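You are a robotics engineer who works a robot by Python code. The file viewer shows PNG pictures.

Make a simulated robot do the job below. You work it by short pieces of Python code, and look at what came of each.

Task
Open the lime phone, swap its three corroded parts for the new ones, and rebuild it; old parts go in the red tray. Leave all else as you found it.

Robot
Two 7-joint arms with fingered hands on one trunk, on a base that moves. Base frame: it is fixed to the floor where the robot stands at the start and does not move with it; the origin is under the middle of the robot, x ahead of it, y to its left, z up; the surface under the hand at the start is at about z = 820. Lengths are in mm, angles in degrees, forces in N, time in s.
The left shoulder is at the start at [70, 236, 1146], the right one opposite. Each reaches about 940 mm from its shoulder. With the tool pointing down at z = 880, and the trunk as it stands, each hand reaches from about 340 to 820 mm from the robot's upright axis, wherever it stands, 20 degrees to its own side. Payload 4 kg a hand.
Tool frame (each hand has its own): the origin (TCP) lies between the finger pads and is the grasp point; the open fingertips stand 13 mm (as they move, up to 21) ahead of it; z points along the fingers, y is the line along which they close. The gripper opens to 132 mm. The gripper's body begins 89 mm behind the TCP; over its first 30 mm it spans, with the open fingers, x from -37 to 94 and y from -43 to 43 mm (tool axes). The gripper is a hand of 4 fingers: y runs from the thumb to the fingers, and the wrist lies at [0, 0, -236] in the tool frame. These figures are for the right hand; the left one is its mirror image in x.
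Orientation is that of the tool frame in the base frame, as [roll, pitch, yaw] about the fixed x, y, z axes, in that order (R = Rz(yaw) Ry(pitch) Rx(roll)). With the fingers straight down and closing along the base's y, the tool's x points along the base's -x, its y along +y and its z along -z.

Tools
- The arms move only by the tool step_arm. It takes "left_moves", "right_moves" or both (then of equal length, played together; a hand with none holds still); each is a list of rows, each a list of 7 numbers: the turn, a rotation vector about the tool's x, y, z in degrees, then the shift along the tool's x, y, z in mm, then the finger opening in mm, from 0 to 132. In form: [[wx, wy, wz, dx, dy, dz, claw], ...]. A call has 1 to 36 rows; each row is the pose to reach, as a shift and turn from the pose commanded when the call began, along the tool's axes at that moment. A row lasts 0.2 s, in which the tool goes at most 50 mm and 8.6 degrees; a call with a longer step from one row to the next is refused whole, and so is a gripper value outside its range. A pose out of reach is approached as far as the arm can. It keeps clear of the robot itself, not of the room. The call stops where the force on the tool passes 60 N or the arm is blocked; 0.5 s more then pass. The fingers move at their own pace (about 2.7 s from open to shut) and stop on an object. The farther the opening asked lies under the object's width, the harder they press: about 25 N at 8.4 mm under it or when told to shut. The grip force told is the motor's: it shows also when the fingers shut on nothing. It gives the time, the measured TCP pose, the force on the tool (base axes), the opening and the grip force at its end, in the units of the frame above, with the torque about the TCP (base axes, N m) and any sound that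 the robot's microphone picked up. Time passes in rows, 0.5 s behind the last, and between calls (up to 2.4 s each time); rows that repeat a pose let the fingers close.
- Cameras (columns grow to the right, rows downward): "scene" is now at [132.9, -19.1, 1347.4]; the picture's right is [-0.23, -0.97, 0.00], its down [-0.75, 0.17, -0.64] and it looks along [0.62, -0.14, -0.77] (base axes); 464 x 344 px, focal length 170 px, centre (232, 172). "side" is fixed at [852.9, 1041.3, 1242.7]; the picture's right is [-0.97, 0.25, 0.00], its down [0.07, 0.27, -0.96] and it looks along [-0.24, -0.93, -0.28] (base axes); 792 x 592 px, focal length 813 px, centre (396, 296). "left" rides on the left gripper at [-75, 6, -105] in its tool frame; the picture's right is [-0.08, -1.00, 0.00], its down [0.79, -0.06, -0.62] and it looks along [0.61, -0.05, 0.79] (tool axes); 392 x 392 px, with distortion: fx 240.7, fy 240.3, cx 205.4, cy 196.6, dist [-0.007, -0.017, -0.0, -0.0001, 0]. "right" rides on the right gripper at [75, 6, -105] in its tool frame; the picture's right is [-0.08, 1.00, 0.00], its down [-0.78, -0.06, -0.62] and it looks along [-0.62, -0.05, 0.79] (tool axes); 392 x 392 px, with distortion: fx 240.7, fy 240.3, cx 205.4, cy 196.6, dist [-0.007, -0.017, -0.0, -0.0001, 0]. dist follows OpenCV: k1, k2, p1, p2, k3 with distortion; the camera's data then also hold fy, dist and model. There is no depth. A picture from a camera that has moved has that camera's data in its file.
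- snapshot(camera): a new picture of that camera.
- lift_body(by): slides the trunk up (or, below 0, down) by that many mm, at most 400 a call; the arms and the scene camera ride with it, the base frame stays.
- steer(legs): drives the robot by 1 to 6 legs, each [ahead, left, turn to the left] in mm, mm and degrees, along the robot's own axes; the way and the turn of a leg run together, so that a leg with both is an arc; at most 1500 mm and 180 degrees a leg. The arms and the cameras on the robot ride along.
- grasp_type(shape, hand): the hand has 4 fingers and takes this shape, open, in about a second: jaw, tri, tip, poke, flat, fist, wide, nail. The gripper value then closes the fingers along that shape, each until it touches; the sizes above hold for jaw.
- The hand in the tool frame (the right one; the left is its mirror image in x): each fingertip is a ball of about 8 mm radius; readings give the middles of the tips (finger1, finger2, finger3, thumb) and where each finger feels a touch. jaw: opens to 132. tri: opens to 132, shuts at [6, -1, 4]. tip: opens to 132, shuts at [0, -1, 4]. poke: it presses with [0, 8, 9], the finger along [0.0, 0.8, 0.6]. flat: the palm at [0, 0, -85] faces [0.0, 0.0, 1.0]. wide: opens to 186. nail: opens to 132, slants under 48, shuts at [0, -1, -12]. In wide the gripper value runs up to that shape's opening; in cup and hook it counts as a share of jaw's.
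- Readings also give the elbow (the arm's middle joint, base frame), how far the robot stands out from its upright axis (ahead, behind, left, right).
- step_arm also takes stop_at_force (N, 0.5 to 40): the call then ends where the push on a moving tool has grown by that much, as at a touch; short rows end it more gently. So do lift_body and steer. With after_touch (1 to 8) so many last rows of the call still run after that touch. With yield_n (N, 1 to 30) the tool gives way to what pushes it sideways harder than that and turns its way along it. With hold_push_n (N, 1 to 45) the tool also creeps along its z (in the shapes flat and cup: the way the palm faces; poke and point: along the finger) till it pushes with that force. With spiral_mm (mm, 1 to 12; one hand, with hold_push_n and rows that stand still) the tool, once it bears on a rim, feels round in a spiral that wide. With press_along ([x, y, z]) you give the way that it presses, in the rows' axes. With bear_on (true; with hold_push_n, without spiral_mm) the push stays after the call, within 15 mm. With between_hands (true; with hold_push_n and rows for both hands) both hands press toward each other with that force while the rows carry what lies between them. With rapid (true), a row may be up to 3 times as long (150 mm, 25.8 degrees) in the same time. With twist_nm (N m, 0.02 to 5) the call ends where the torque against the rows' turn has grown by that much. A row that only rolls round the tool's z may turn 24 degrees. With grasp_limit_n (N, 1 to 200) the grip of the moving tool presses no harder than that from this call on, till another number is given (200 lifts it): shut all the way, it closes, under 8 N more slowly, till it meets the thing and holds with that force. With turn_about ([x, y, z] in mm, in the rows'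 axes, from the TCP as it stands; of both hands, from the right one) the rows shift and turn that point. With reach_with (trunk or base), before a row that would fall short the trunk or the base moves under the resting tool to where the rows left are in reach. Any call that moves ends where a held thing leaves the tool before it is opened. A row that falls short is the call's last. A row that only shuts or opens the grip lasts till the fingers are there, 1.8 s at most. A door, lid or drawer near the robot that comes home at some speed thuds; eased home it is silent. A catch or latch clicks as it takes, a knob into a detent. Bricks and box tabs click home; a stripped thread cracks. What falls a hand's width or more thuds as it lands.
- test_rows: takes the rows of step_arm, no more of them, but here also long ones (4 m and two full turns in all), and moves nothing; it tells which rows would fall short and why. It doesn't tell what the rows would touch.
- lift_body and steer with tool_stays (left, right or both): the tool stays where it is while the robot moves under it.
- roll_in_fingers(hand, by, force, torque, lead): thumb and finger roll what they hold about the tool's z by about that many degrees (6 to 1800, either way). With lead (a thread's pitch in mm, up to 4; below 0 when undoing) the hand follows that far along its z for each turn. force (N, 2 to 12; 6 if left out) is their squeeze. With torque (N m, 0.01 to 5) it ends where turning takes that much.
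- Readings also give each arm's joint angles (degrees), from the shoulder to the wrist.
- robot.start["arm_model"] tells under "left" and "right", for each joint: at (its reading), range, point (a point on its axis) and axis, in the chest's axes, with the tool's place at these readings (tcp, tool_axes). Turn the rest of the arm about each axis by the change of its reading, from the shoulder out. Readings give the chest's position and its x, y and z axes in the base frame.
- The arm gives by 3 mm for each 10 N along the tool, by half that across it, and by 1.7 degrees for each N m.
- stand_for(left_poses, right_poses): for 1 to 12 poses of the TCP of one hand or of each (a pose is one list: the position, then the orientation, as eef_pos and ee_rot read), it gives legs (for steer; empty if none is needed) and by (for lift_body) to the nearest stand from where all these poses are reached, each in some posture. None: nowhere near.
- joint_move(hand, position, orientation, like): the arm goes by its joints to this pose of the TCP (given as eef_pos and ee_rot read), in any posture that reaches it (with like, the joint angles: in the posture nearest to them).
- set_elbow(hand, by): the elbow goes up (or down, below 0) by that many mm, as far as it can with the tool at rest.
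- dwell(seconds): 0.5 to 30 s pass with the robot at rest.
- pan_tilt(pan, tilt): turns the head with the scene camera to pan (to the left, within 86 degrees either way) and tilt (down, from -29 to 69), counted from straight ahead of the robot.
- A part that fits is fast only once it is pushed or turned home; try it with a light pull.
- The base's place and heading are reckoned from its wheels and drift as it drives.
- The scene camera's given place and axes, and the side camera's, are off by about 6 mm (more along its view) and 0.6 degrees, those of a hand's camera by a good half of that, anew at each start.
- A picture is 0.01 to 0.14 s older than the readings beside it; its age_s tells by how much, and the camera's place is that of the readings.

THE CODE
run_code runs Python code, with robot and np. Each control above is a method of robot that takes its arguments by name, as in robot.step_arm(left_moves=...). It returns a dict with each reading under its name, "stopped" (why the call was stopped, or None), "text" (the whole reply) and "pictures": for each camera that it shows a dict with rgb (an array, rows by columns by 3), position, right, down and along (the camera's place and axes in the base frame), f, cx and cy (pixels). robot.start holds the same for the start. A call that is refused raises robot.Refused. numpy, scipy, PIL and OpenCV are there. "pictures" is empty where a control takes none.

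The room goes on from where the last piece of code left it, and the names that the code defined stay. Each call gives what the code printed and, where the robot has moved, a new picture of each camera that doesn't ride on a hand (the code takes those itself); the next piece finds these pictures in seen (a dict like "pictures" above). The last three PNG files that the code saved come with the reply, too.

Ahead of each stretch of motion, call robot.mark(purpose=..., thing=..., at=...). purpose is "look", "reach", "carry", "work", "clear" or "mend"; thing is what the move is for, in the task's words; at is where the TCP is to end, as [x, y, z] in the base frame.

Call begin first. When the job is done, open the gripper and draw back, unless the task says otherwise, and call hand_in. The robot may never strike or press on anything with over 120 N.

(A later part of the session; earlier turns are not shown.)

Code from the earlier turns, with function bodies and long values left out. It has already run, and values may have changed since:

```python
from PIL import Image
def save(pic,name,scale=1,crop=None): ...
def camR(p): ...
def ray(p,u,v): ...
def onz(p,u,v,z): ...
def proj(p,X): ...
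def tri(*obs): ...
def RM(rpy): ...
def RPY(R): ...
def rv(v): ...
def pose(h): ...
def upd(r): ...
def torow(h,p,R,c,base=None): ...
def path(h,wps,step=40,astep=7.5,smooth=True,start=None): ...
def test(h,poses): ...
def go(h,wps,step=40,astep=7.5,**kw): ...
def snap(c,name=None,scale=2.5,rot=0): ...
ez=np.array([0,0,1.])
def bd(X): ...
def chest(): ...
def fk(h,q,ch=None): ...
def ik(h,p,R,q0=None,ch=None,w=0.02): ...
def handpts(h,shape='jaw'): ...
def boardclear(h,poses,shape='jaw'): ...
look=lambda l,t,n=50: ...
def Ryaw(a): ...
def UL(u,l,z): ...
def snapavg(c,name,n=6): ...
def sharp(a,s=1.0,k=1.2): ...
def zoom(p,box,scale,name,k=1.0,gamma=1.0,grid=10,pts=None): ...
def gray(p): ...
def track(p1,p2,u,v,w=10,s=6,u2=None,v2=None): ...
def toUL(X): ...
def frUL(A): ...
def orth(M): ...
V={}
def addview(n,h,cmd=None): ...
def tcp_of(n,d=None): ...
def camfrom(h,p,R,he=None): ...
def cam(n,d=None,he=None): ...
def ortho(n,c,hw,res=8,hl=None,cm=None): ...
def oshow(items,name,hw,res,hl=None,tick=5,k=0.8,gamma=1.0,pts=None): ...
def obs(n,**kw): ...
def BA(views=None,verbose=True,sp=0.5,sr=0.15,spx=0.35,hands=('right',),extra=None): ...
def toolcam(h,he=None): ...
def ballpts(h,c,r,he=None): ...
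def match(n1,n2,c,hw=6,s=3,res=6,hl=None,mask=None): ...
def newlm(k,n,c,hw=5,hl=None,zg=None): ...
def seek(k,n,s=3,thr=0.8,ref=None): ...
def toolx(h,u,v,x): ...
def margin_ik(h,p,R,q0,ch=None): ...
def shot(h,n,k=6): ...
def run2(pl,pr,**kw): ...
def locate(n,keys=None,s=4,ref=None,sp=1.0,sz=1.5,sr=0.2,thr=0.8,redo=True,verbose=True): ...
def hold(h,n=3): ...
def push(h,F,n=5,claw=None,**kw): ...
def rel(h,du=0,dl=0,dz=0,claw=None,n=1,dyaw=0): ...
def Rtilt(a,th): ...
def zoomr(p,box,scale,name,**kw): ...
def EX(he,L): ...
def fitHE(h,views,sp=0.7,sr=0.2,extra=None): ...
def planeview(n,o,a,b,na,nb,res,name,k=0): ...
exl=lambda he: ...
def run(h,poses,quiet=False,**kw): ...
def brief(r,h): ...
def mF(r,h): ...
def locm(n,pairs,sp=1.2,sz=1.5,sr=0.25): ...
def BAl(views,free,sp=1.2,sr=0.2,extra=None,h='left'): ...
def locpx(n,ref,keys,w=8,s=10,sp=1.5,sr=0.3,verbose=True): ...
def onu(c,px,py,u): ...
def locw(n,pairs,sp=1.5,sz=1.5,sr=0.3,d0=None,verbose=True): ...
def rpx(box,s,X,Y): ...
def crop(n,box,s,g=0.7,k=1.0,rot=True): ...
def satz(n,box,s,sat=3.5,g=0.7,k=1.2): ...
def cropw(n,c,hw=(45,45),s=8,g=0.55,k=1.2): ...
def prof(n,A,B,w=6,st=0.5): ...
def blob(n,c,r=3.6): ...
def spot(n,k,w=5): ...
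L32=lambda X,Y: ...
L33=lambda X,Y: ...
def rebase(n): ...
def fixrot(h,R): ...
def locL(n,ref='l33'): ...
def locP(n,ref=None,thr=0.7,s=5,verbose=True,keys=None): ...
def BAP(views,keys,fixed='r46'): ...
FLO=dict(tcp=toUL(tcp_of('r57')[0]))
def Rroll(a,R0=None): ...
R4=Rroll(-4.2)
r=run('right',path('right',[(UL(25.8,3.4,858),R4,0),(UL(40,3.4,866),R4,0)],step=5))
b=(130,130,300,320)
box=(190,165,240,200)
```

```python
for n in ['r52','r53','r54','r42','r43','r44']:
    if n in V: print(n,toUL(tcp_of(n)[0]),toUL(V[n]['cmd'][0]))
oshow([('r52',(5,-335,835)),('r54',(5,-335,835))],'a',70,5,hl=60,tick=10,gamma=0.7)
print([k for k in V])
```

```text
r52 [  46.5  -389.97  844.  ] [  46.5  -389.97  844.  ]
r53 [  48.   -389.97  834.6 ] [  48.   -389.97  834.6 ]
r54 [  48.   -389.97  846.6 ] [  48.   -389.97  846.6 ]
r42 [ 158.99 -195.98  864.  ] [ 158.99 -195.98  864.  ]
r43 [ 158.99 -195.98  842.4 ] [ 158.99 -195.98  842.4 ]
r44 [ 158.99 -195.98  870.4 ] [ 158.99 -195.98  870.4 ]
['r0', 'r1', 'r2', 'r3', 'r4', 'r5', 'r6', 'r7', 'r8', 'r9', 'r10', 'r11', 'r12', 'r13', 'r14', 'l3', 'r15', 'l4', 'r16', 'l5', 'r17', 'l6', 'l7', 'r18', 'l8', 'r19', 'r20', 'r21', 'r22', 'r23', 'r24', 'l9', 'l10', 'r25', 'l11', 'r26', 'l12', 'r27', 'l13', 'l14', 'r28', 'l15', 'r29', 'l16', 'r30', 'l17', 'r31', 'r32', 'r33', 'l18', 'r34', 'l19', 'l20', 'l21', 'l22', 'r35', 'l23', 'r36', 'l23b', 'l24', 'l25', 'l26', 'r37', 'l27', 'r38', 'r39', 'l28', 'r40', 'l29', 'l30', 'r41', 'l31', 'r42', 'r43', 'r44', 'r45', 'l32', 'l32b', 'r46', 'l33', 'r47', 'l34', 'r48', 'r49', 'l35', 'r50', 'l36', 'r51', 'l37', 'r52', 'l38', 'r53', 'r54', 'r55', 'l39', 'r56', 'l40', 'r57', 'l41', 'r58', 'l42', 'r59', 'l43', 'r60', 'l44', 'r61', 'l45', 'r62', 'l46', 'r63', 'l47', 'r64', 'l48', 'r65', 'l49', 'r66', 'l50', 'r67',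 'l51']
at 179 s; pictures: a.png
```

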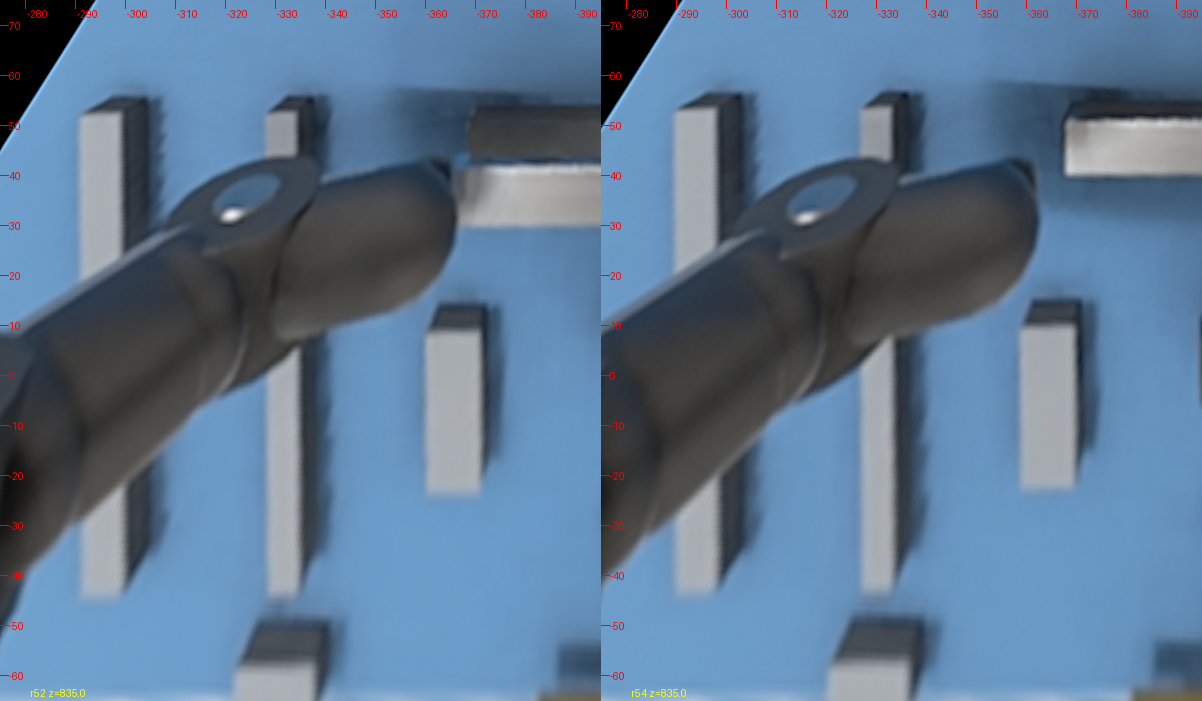

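```python
RF=Rroll(-4.2,Ryaw(179.5))
robot.mark(purpose='carry',thing='orange flex cable',at=UL(48,-295,833.3).tolist())
r=run('right',path('right',[(UL(68,0,868),R4,0),(UL(70,-40,868),R4,0),(UL(55,-255,860),RF,0),(UL(48,-295,843),RF,0)],step=25),grasp_limit_n=4)
print(r['right_fingertips'])
shot('right','r68')
zoomr('r68',(100,100,330,340),4,'a',gamma=0.7)
oshow([('r68',(5,-295,835)),('r68',(5,-295,847.5))],'b',62,7,hl=25,tick=5,gamma=0.7)
```

```text
right t 182.5 stop None UL [  46.4 -294.7  842.8] cmd [  48. -295.  843.] rot [175.8, -0.2, -10.7] F [-0.7, -0.3, -0.6] w 4.6 g 4.1
    left_touch: [-, [-5.3, 25.5, 13.4], -, [-4.7, -32.4, 12.8]] | right_touch: [-, [2.4, 4.7, -3.3], -, [3.3, -6.9, -3.0]]
[[23.1, 92.1, -3.5], [0.4, 11.0, -11.1], [-23.3, 85.7, -0.3], [-0.1, -13.4, -11.8]]
at 182 s; pictures: scene, side, a.png, b.png
```

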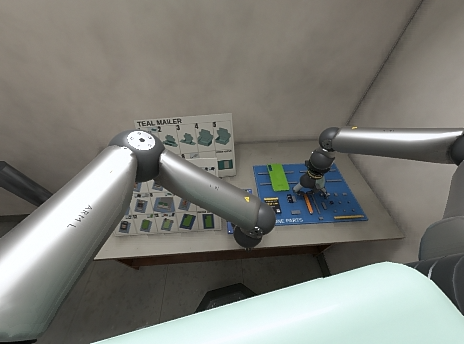

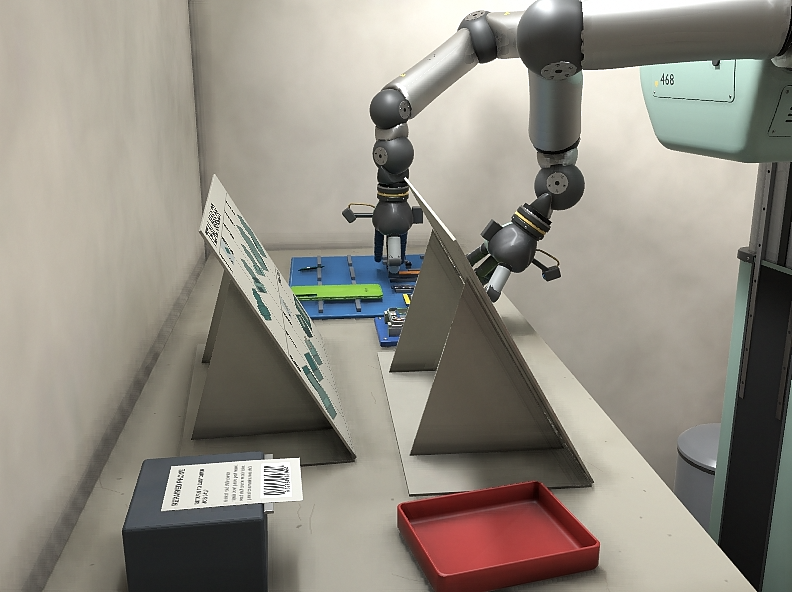

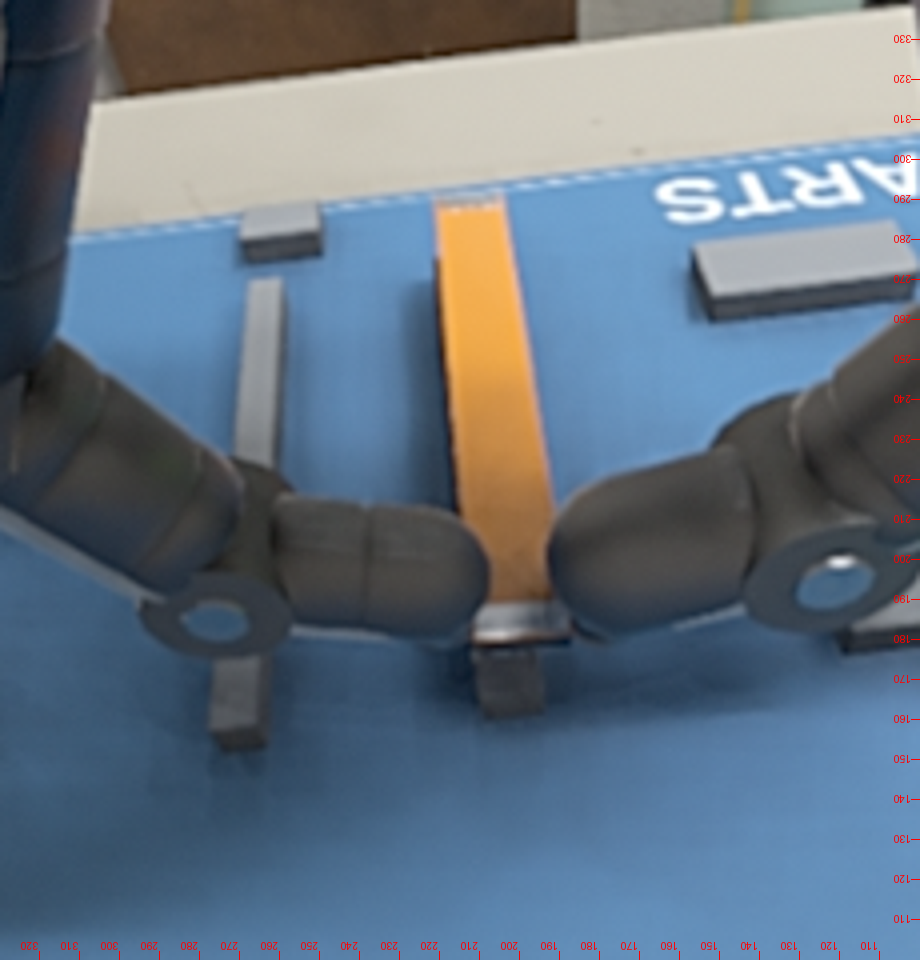

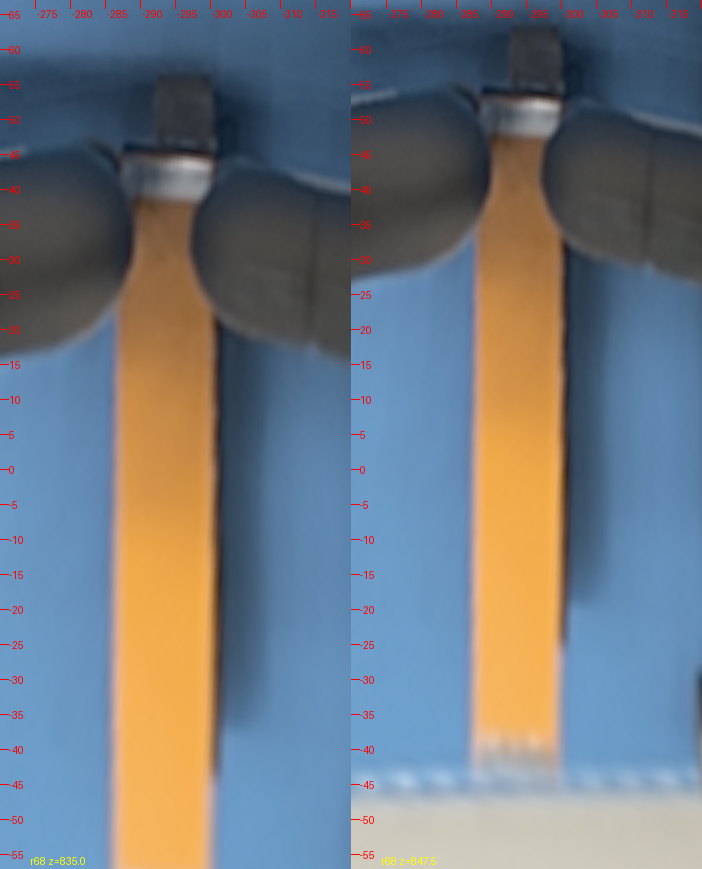

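```python
robot.mark(purpose='carry',thing='orange flex cable',at=UL(46.8,-297.3,833.2).tolist())
r=run('right',path('right',[(UL(46.8,-297.3,838),RF,0),(UL(46.8,-297.3,833.2),RF,0)],step=3)+[(UL(46.8,-297.3,833.2),RF,0)]*2)
print(r['right_fingertips'])
shot('right','r69')
zoomr('r69',(100,100,330,340),4,'a',gamma=0.7)
oshow([('r69',(5,-295,835)),('r69',(5,-295,838))],'b',62,7,hl=25,tick=5,gamma=0.7)
```

```text
right t 184.0 stop None UL [  45.9 -298.   834.4] cmd [  46.8 -297.3  833.2] rot [175.8, -0.2, -10.6] F [-0.6, -0.5, 1.9] w 5.3 g 4.6
    left_mean force: [-1.06, 4.98, 17.19] | left_touch: [-, [-5.5, 25.1, 14.2], -, [-4.3, -32.0, 13.1]] | right_mean force: [-0.16, 0.15, 1.24] | right_touch: [-, [1.0, 5.1, -3.9], -, [3.3, -6.6, -3.0]]
[[23.1, 92.1, -3.5], [0.4, 11.0, -11.1], [-23.3, 85.7, -0.3], [-0.1, -13.4, -11.8]]
at 184 s; pictures: scene, side, a.png, b.png
```

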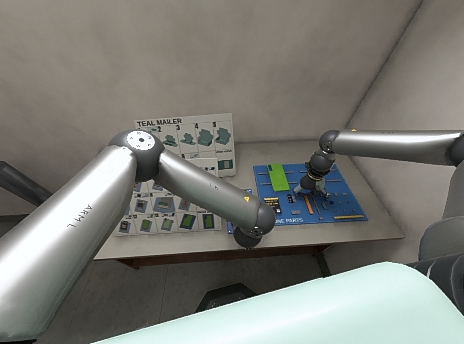

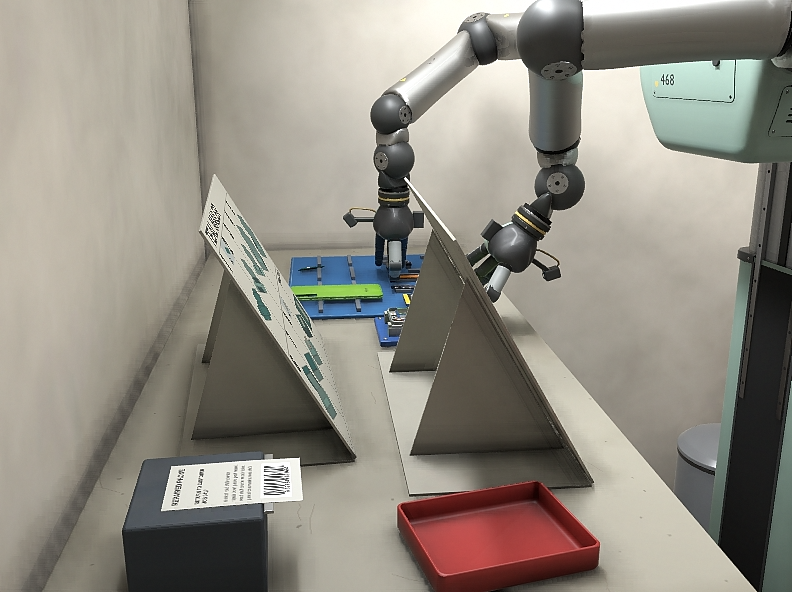

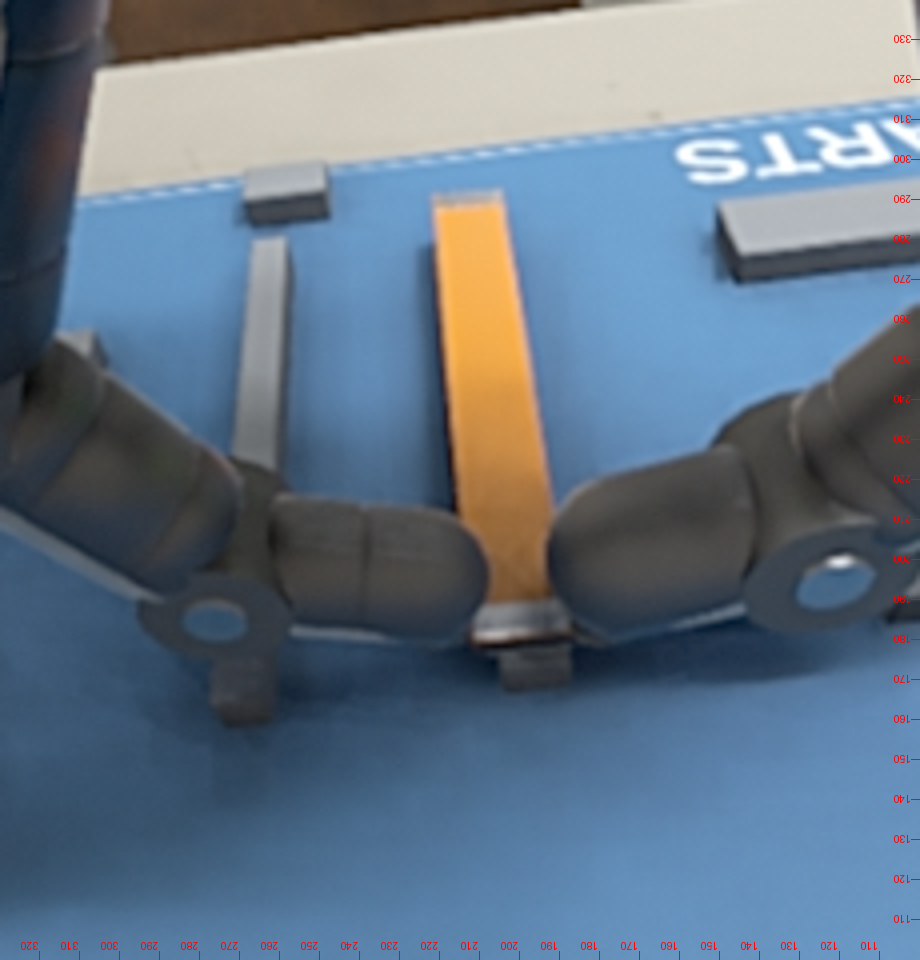

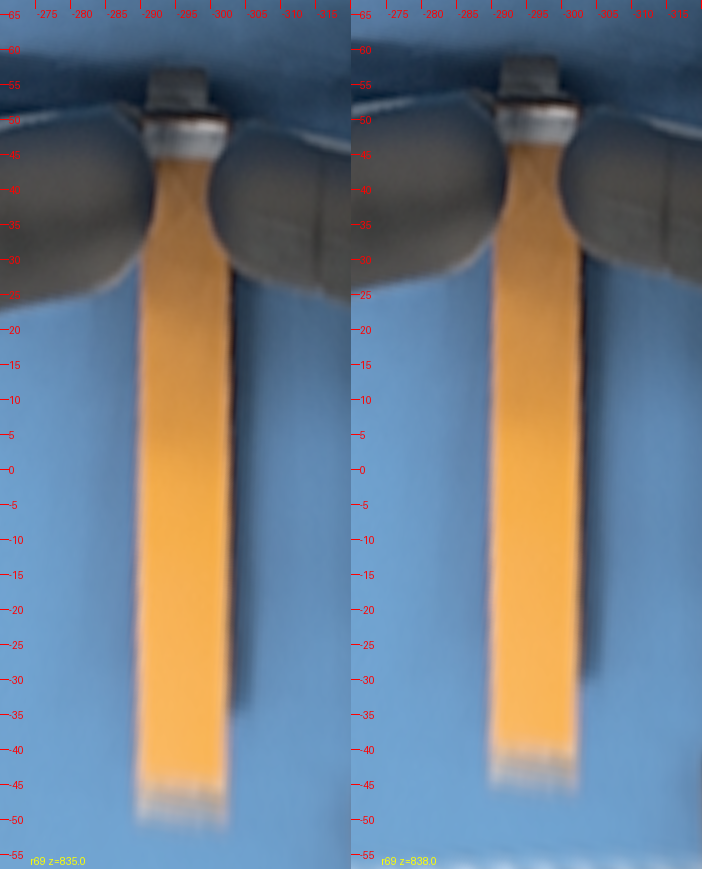

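```python
FLO.update(set=np.array([46.8,-297.3,833.2]),Rset=RF,grab=np.array([25.6,3.9,848.75]),Rgrab=R4)
robot.mark(purpose='clear',thing='orange flex cable',at=UL(46.8,-297.3,848).tolist())
r=run('right',[(UL(46.8,-297.3,833.2),RF,11)]+path('right',[(UL(46.8,-297.3,846),RF,11)],step=6,start=(UL(46.8,-297.3,833.2),RF))[0:0]+[(UL(46.8,-297.3,836),RF,11),(UL(46.8,-297.3,842),RF,11),(UL(46.8,-297.3,848),RF,11)])
shot('right','r70')
robot.mark(purpose='reach',thing='black flex cable',at=UL(25.8,-15.8,852).tolist())
r=run('right',path('right',[(UL(44,-260,868),R4,11),(UL(28,-50,872),R4,7),(UL(25.8,-15.8,862),R4,6.5),(UL(25.8,-15.8,852),R4,6.5)],step=28))
print(r['right_fingertips'])
shot('right','r71'); locP('r71',ref='r55')
shot('left','l52')
oshow([('r70',(5,-295,838))],'c',62,7,hl=25,tick=5,gamma=0.7)
zoomr('r71',(150,150,290,250),7,'a',gamma=0.7)
Image.fromarray(crop('l52',(140,175,230,230),10,rot=True,g=0.6)).save('b.png')
```

```text
right t 185.9 stop None UL [  45.3 -297.2  848.7] cmd [  46.8 -297.3  848. ] rot [175.8, -0.2, -10.7] F [-0.4, 0.9, -0.4] w 9.7 g 0.2
    left_touch: [-, [-5.1, 25.4, 13.7], -, [-5.1, -32.6, 12.3]]
right t 188.7 stop None UL [ 25.6 -17.7 852.1] cmd [ 25.8 -15.8 852. ] rot [175.7, -0.1, -10.0] F [-0.6, -0.6, -0.1] w 7.1 g 0.0
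    left_touch: [-, [-4.9, 26.2, 13.8], -, [-4.8, -32.4, 11.5]]
[[22.7, 102.4, -12.2], [0.3, 10.5, -9.8], [-24.0, 102.4, -12.7], [-0.1, -12.7, -11.5]]
r71 UL [ 26.26 -16.1  851.45] cmd [ 25.8 -15.8 852. ] drot [-0.08  0.06 -0.42] res {'sh2': 0.1, 'mb1': 0.3, 'mb3': 0.0, 'fc': 0.2, 'ear': 0.2, 'gold': 0.1, 'chip': 0.3, 'mb4': 0.1, 'silv': 0.2, 'sh1': 0.0}
at 189 s; pictures: scene, side, c.png, a.png, b.png
```

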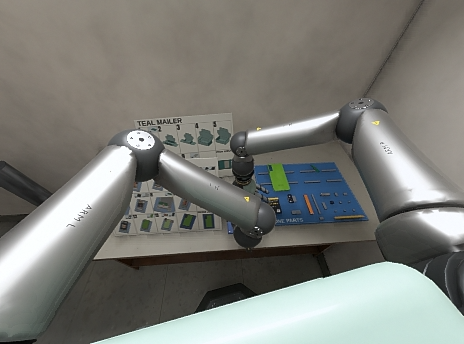

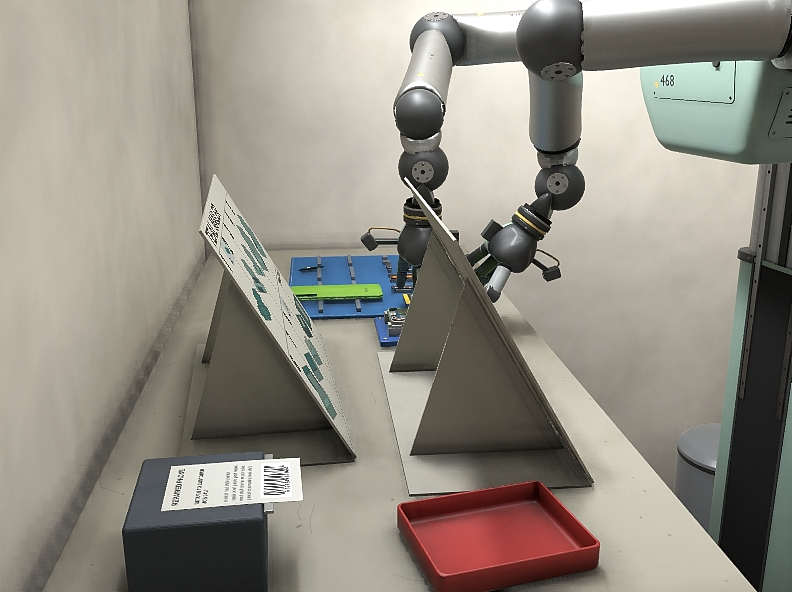

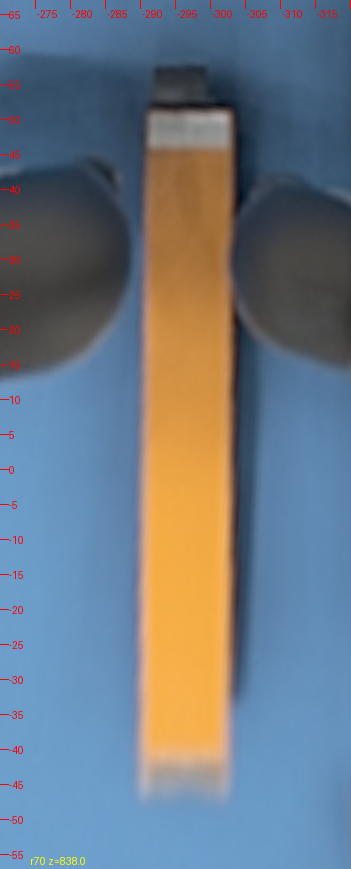

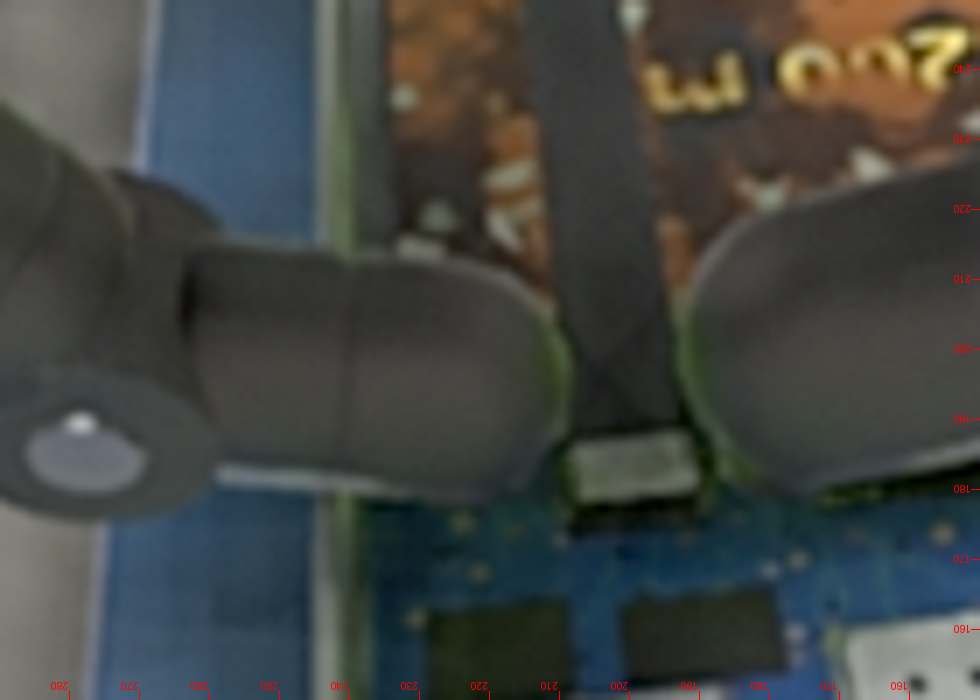

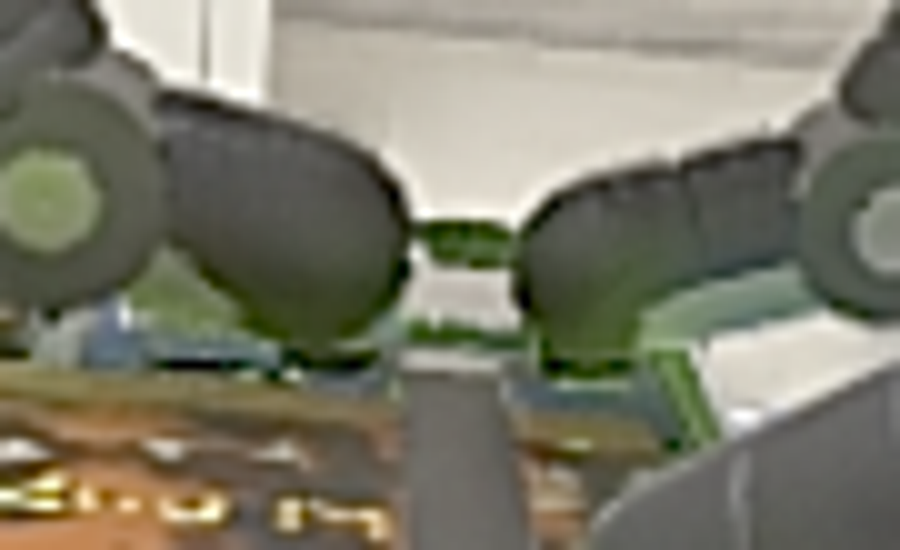

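```python
robot.mark(purpose='reach',thing='black flex cable',at=UL(25.4,-15.4,848.5).tolist())
r=run('right',[(UL(25.4,-15.4,850),R4,6.5),(UL(25.4,-15.4,848.5),R4,6.5),(UL(25.4,-15.4,848.5),R4,6.5)]+[(UL(25.4,-15.4,848.5),R4,0)]*4,grasp_limit_n=6)
print(r['right_fingertips'])
shot('right','r72'); locP('r72',ref='r55')
shot('left','l53')
zoomr('r72',(150,150,290,250),7,'a',gamma=0.7)
Image.fromarray(crop('l53',(140,175,230,230),10,rot=True,g=0.6)).save('b.png')
```

```text
right t 190.9 stop None UL [ 25.3 -16.5 850.6] cmd [ 25.4 -15.4 848.5] rot [175.8, -0.1, -10.0] F [-0.7, -1.2, 1.3] w 1.7 g 6.1
    left_mean force: [-0.82, 4.38, 16.83] | left_touch: [-, [-5.1, 25.6, 14.0], -, [-5.1, -32.5, 12.5]] | right_mean force: [0.24, -0.24, 0.93] | right_touch: [-, [2.5, 4.0, -2.7], -, [2.8, -4.2, -3.6]]
[[22.7, 89.0, -1.6], [0.3, 8.8, -9.3], [-22.9, 87.0, -1.4], [-0.5, -10.7, -11.7]]
r72 UL [ 25.52 -15.79 848.82] cmd [ 25.4 -15.4 848.5] drot [-0.04  0.04 -0.32] res {'sh1': 0.1, 'sh2': 0.0, 'mb1': 0.3, 'mb3': 0.0, 'fc': 0.2, 'ear': 0.1, 'gold': 0.1, 'chip': 0.3, 'mb4': 0.2, 'silv': 0.1}
at 191 s; pictures: scene, side, a.png, b.png
```

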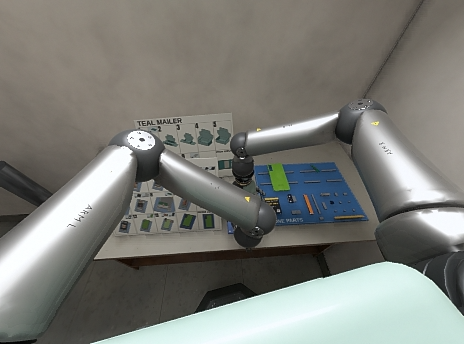

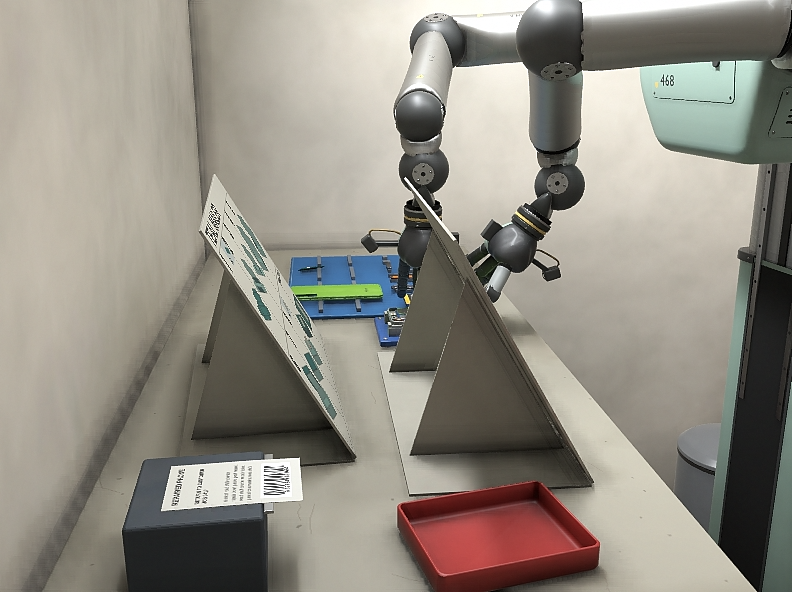

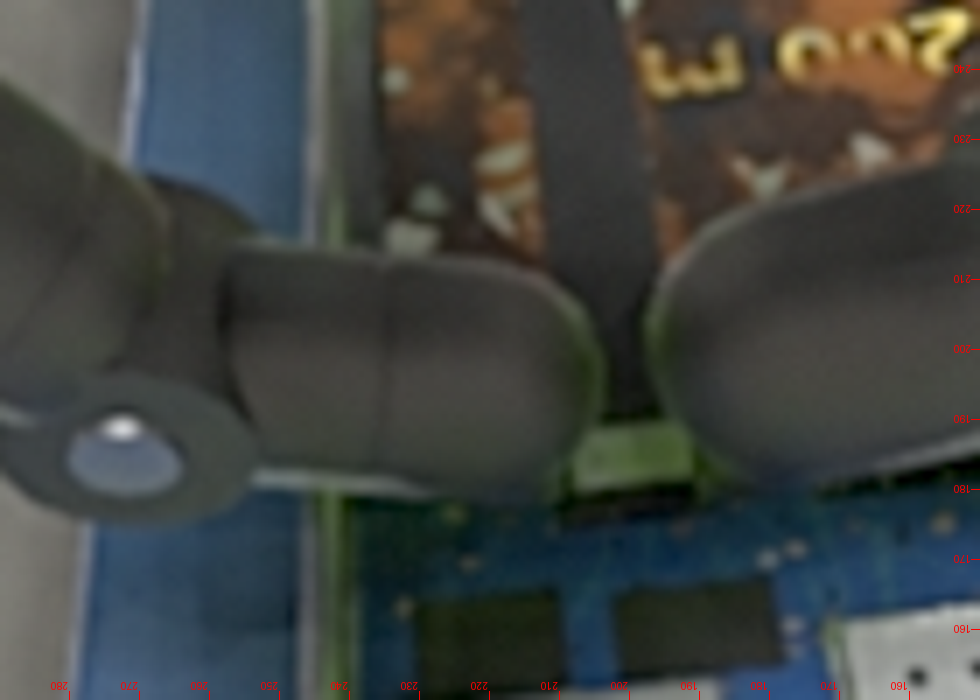

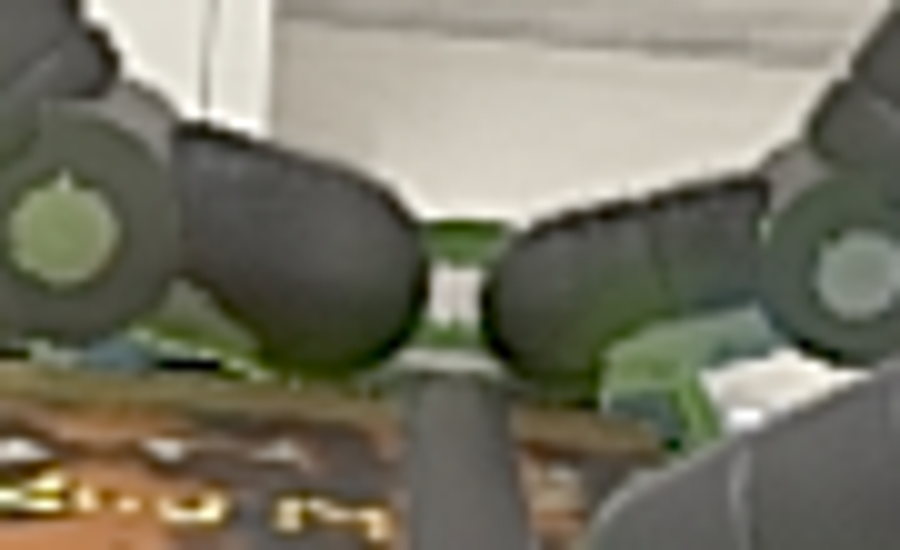

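```python
FLB={'grab':np.array([25.52,-15.79,848.82]),'Rgrab':R4}
robot.mark(purpose='work',thing='black flex cable',at=UL(25.4,-15.4,856).tolist())
r=run('right',[(UL(25.4,-15.4,z),R4,0) for z in (849.3,850.2,851.2,852.4,854,856)])
print(r['right_fingertips'])
shot('right','r73'); locP('r73',ref='r55')
shot('left','l54')
zoom('l54',(110,90,310,260),5,'b',gamma=0.8)
zoomr('r73',(130,130,300,320),5,'a',gamma=0.7)
```

```text
right t 192.4 stop None UL [ 25.5 -16.4 857. ] cmd [ 25.4 -15.4 856. ] rot [175.8, -0.1, -10.0] F [0.0, -0.3, 0.0] w 1.2 g 5.9
    left_touch: [-, [-5.8, 25.9, 14.1], -, [-5.0, -32.2, 11.3]] | right_touch: [-, [2.5, 3.9, -3.0], -, [2.7, -5.4, -3.1]] | heard: pop
[[23.7, 84.4, 2.1], [0.3, 8.8, -9.3], [-22.9, 79.2, 4.2], [-0.5, -10.7, -11.7]]
r73 UL [ 26.04 -15.52 855.84] cmd [ 25.4 -15.4 856. ] drot [-0.01  0.05 -0.33] res {'sh1': 0.0, 'sh2': 0.0, 'mb1': 0.3, 'mb3': 0.1, 'fc': 0.2, 'ear': 0.1, 'gold': 0.1, 'chip': 0.2, 'mb4': 0.1, 'silv': 0.1}
at 192 s; pictures: scene, side, b.png, a.png
```

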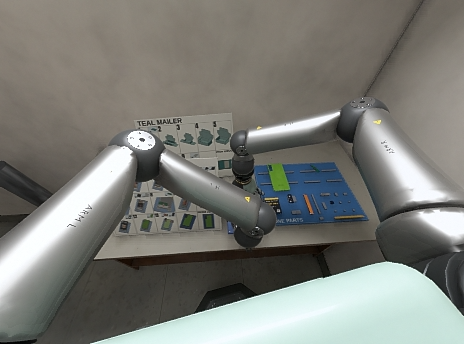

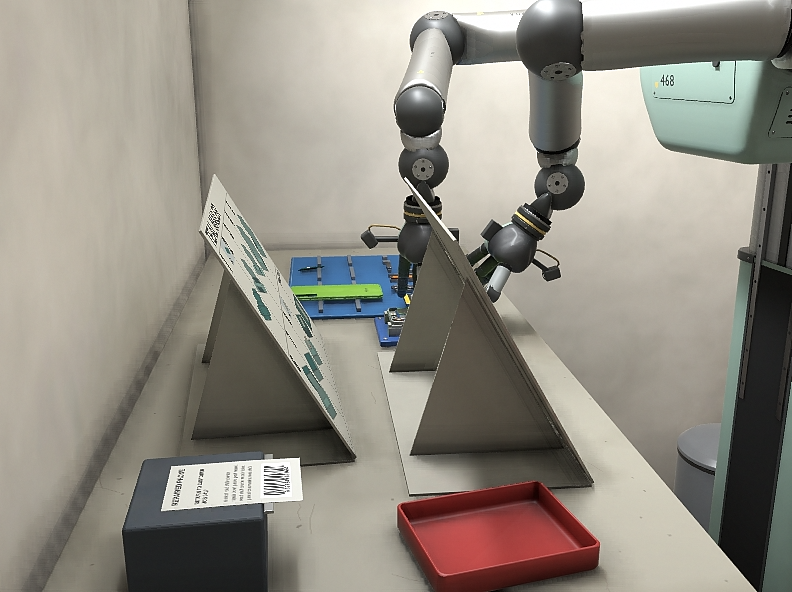

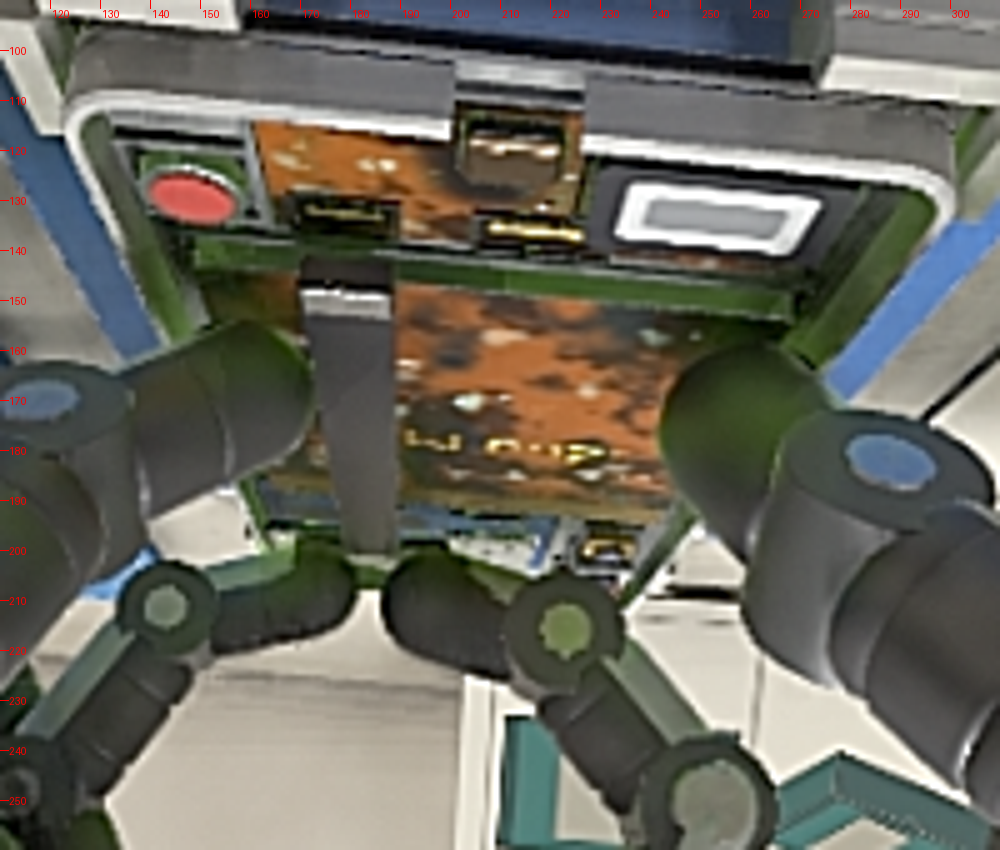

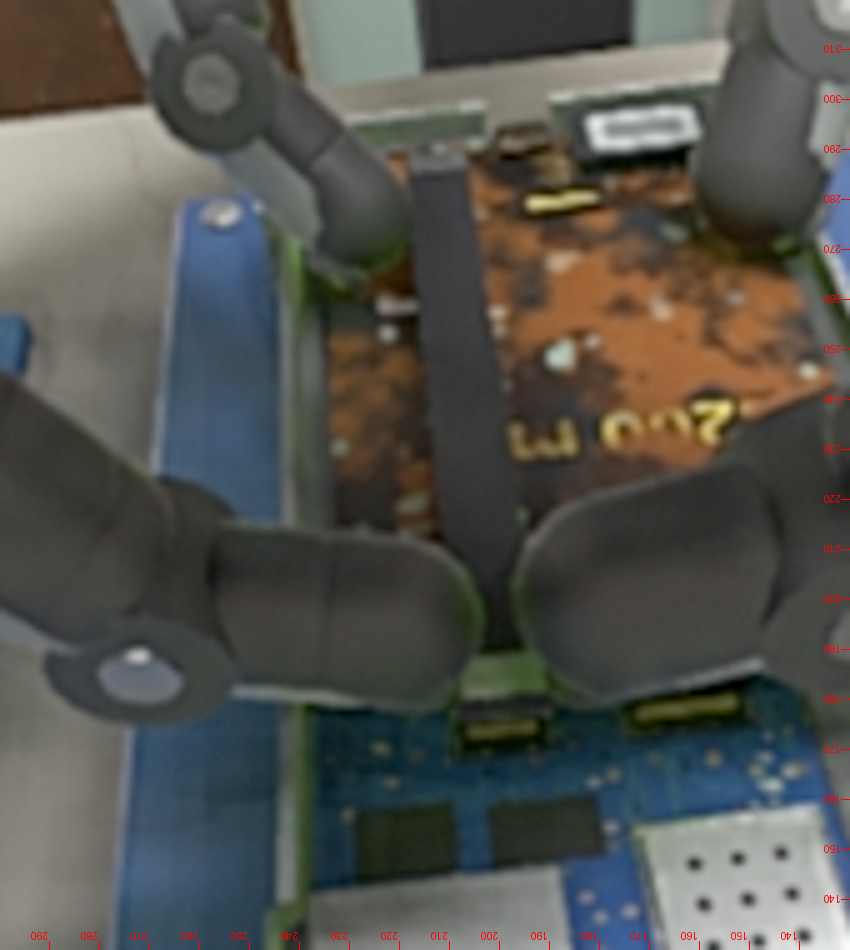

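```python
RF2=Rroll(-1.5,Ryaw(179.9))
robot.mark(purpose='carry',thing='black flex cable',at=UL(47,-332.3,833.4).tolist())
r=run('right',path('right',[(UL(40,-11,864),R4,0),(UL(70,-14,868),R4,0),(UL(70,-50,868),R4,0),(UL(55,-290,860),RF2,0),(UL(47,-332.3,842),RF2,0)],step=25),grasp_limit_n=3)
print(r['right_fingertips'])
shot('right','r74')
zoomr('r74',(100,100,330,340),4,'a',gamma=0.7)
oshow([('r74',(5,-332,835)),('r74',(5,-332,846.5))],'b',62,7,hl=25,tick=5,gamma=0.7)
shot('left','l55')
```

```text
right t 196.2 stop None UL [  45.2 -333.3  842.1] cmd [  47.  -332.3  842. ] rot [178.3, -0.2, -10.2] F [-1.0, 0.6, 0.5] w 2.4 g 2.8
    left_touch: [-, [-5.3, 25.0, 13.9], -, [-4.9, -33.1, 12.0]] | right_touch: [-, [2.3, 2.8, -2.3], -, [3.2, -6.4, -3.1]]
[[22.7, 91.2, -3.2], [0.3, 8.8, -9.3], [-22.5, 89.6, -3.3], [-0.1, -11.8, -11.5]]
at 196 s; pictures: scene, side, a.png, b.png
```

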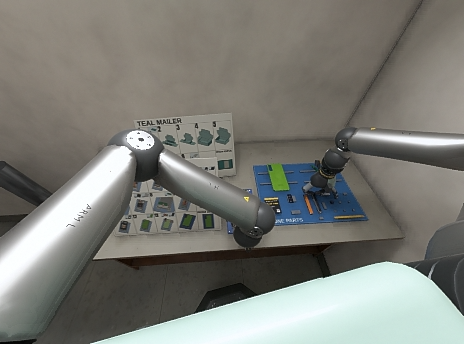

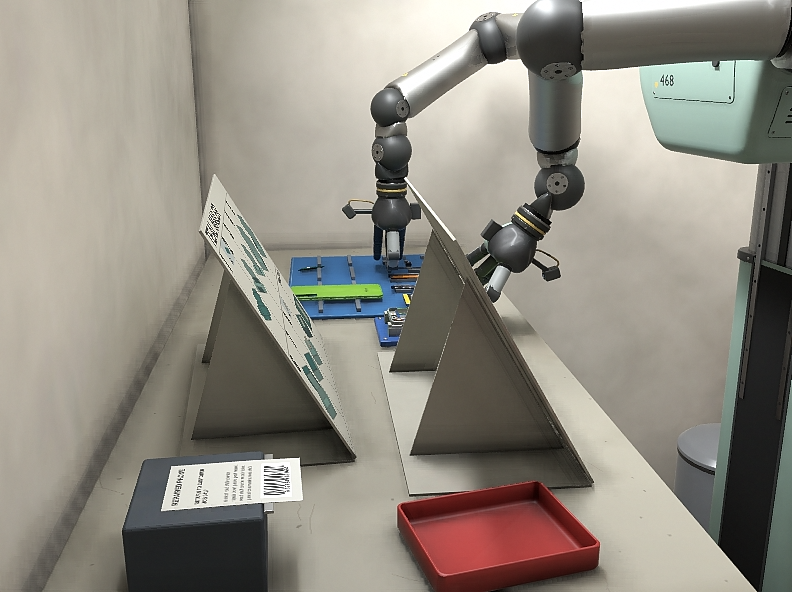

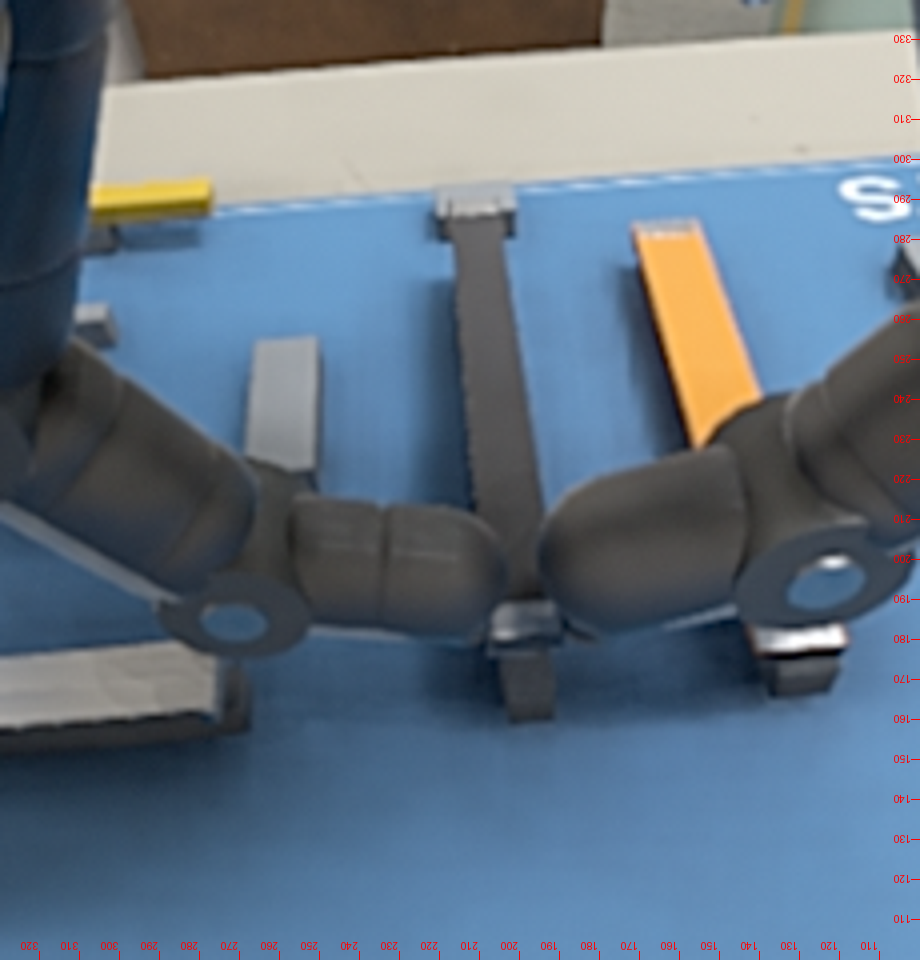

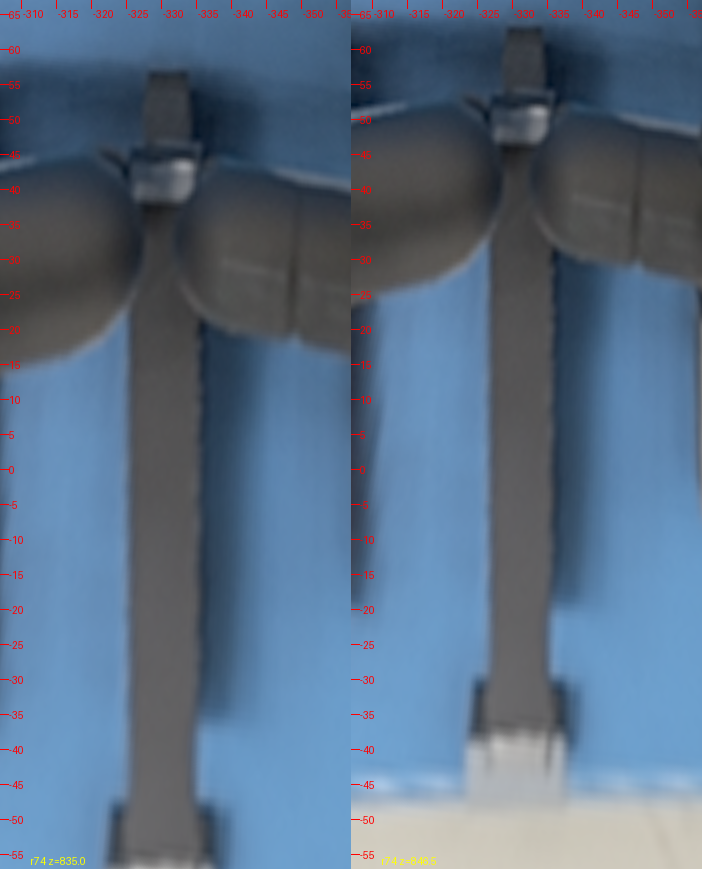

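```python
FLB.update(set=np.array([46.6,-331.7,833.3]),Rset=RF2)
P=UL(46.6,-331.7,833.3)
robot.mark(purpose='carry',thing='black flex cable',at=P.tolist())
r=run('right',path('right',[(UL(46.6,-331.7,837),RF2,0),(P,RF2,0)],step=3)+[(P,RF2,0)]*2)
shot('right','r75')
if mF(r,'right')[2]<5 and not r['stopped']:
    robot.mark(purpose='clear',thing='black flex cable',at=UL(46.6,-331.7,850).tolist())
    r=run('right',[(P,RF2,8)]+[(P+ez*z,RF2,8) for z in (3,9,17)])
    shot('right','r76')
    oshow([('r75',(5,-332,838)),('r76',(5,-332,838))],'b',62,7,hl=45,tick=5,gamma=0.7)
zoom('l55',(110,90,310,260),5,'a',gamma=0.8)
```

```text
right t 197.5 stop None UL [  44.4 -333.6  835.4] cmd [  46.6 -331.7  833.3] rot [178.3, -0.2, -10.2] F [0.2, -0.4, 0.1] w 2.4 g 3.0
    left_mean force: [-0.75, 4.14, 16.88] | left_touch: [-, [-4.9, 25.0, 14.4], -, [-5.2, -31.1, 12.1]] | right_mean force: [0.42, -0.16, -0.2] | right_touch: [-, [2.0, 3.5, -3.3], -, [3.1, -6.3, -3.1]]
right t 199.4 stop None UL [  43.9 -334.1  850.9] cmd [  46.6 -331.7  850.3] rot [178.3, -0.2, -10.2] F [0.2, 0.4, 0.0] w 7.6 g 0.0
    left_touch: [-, [-5.4, 26.6, 13.6], -, [-5.1, -31.6, 12.7]]
at 199 s; pictures: scene, side, b.png, a.png
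```

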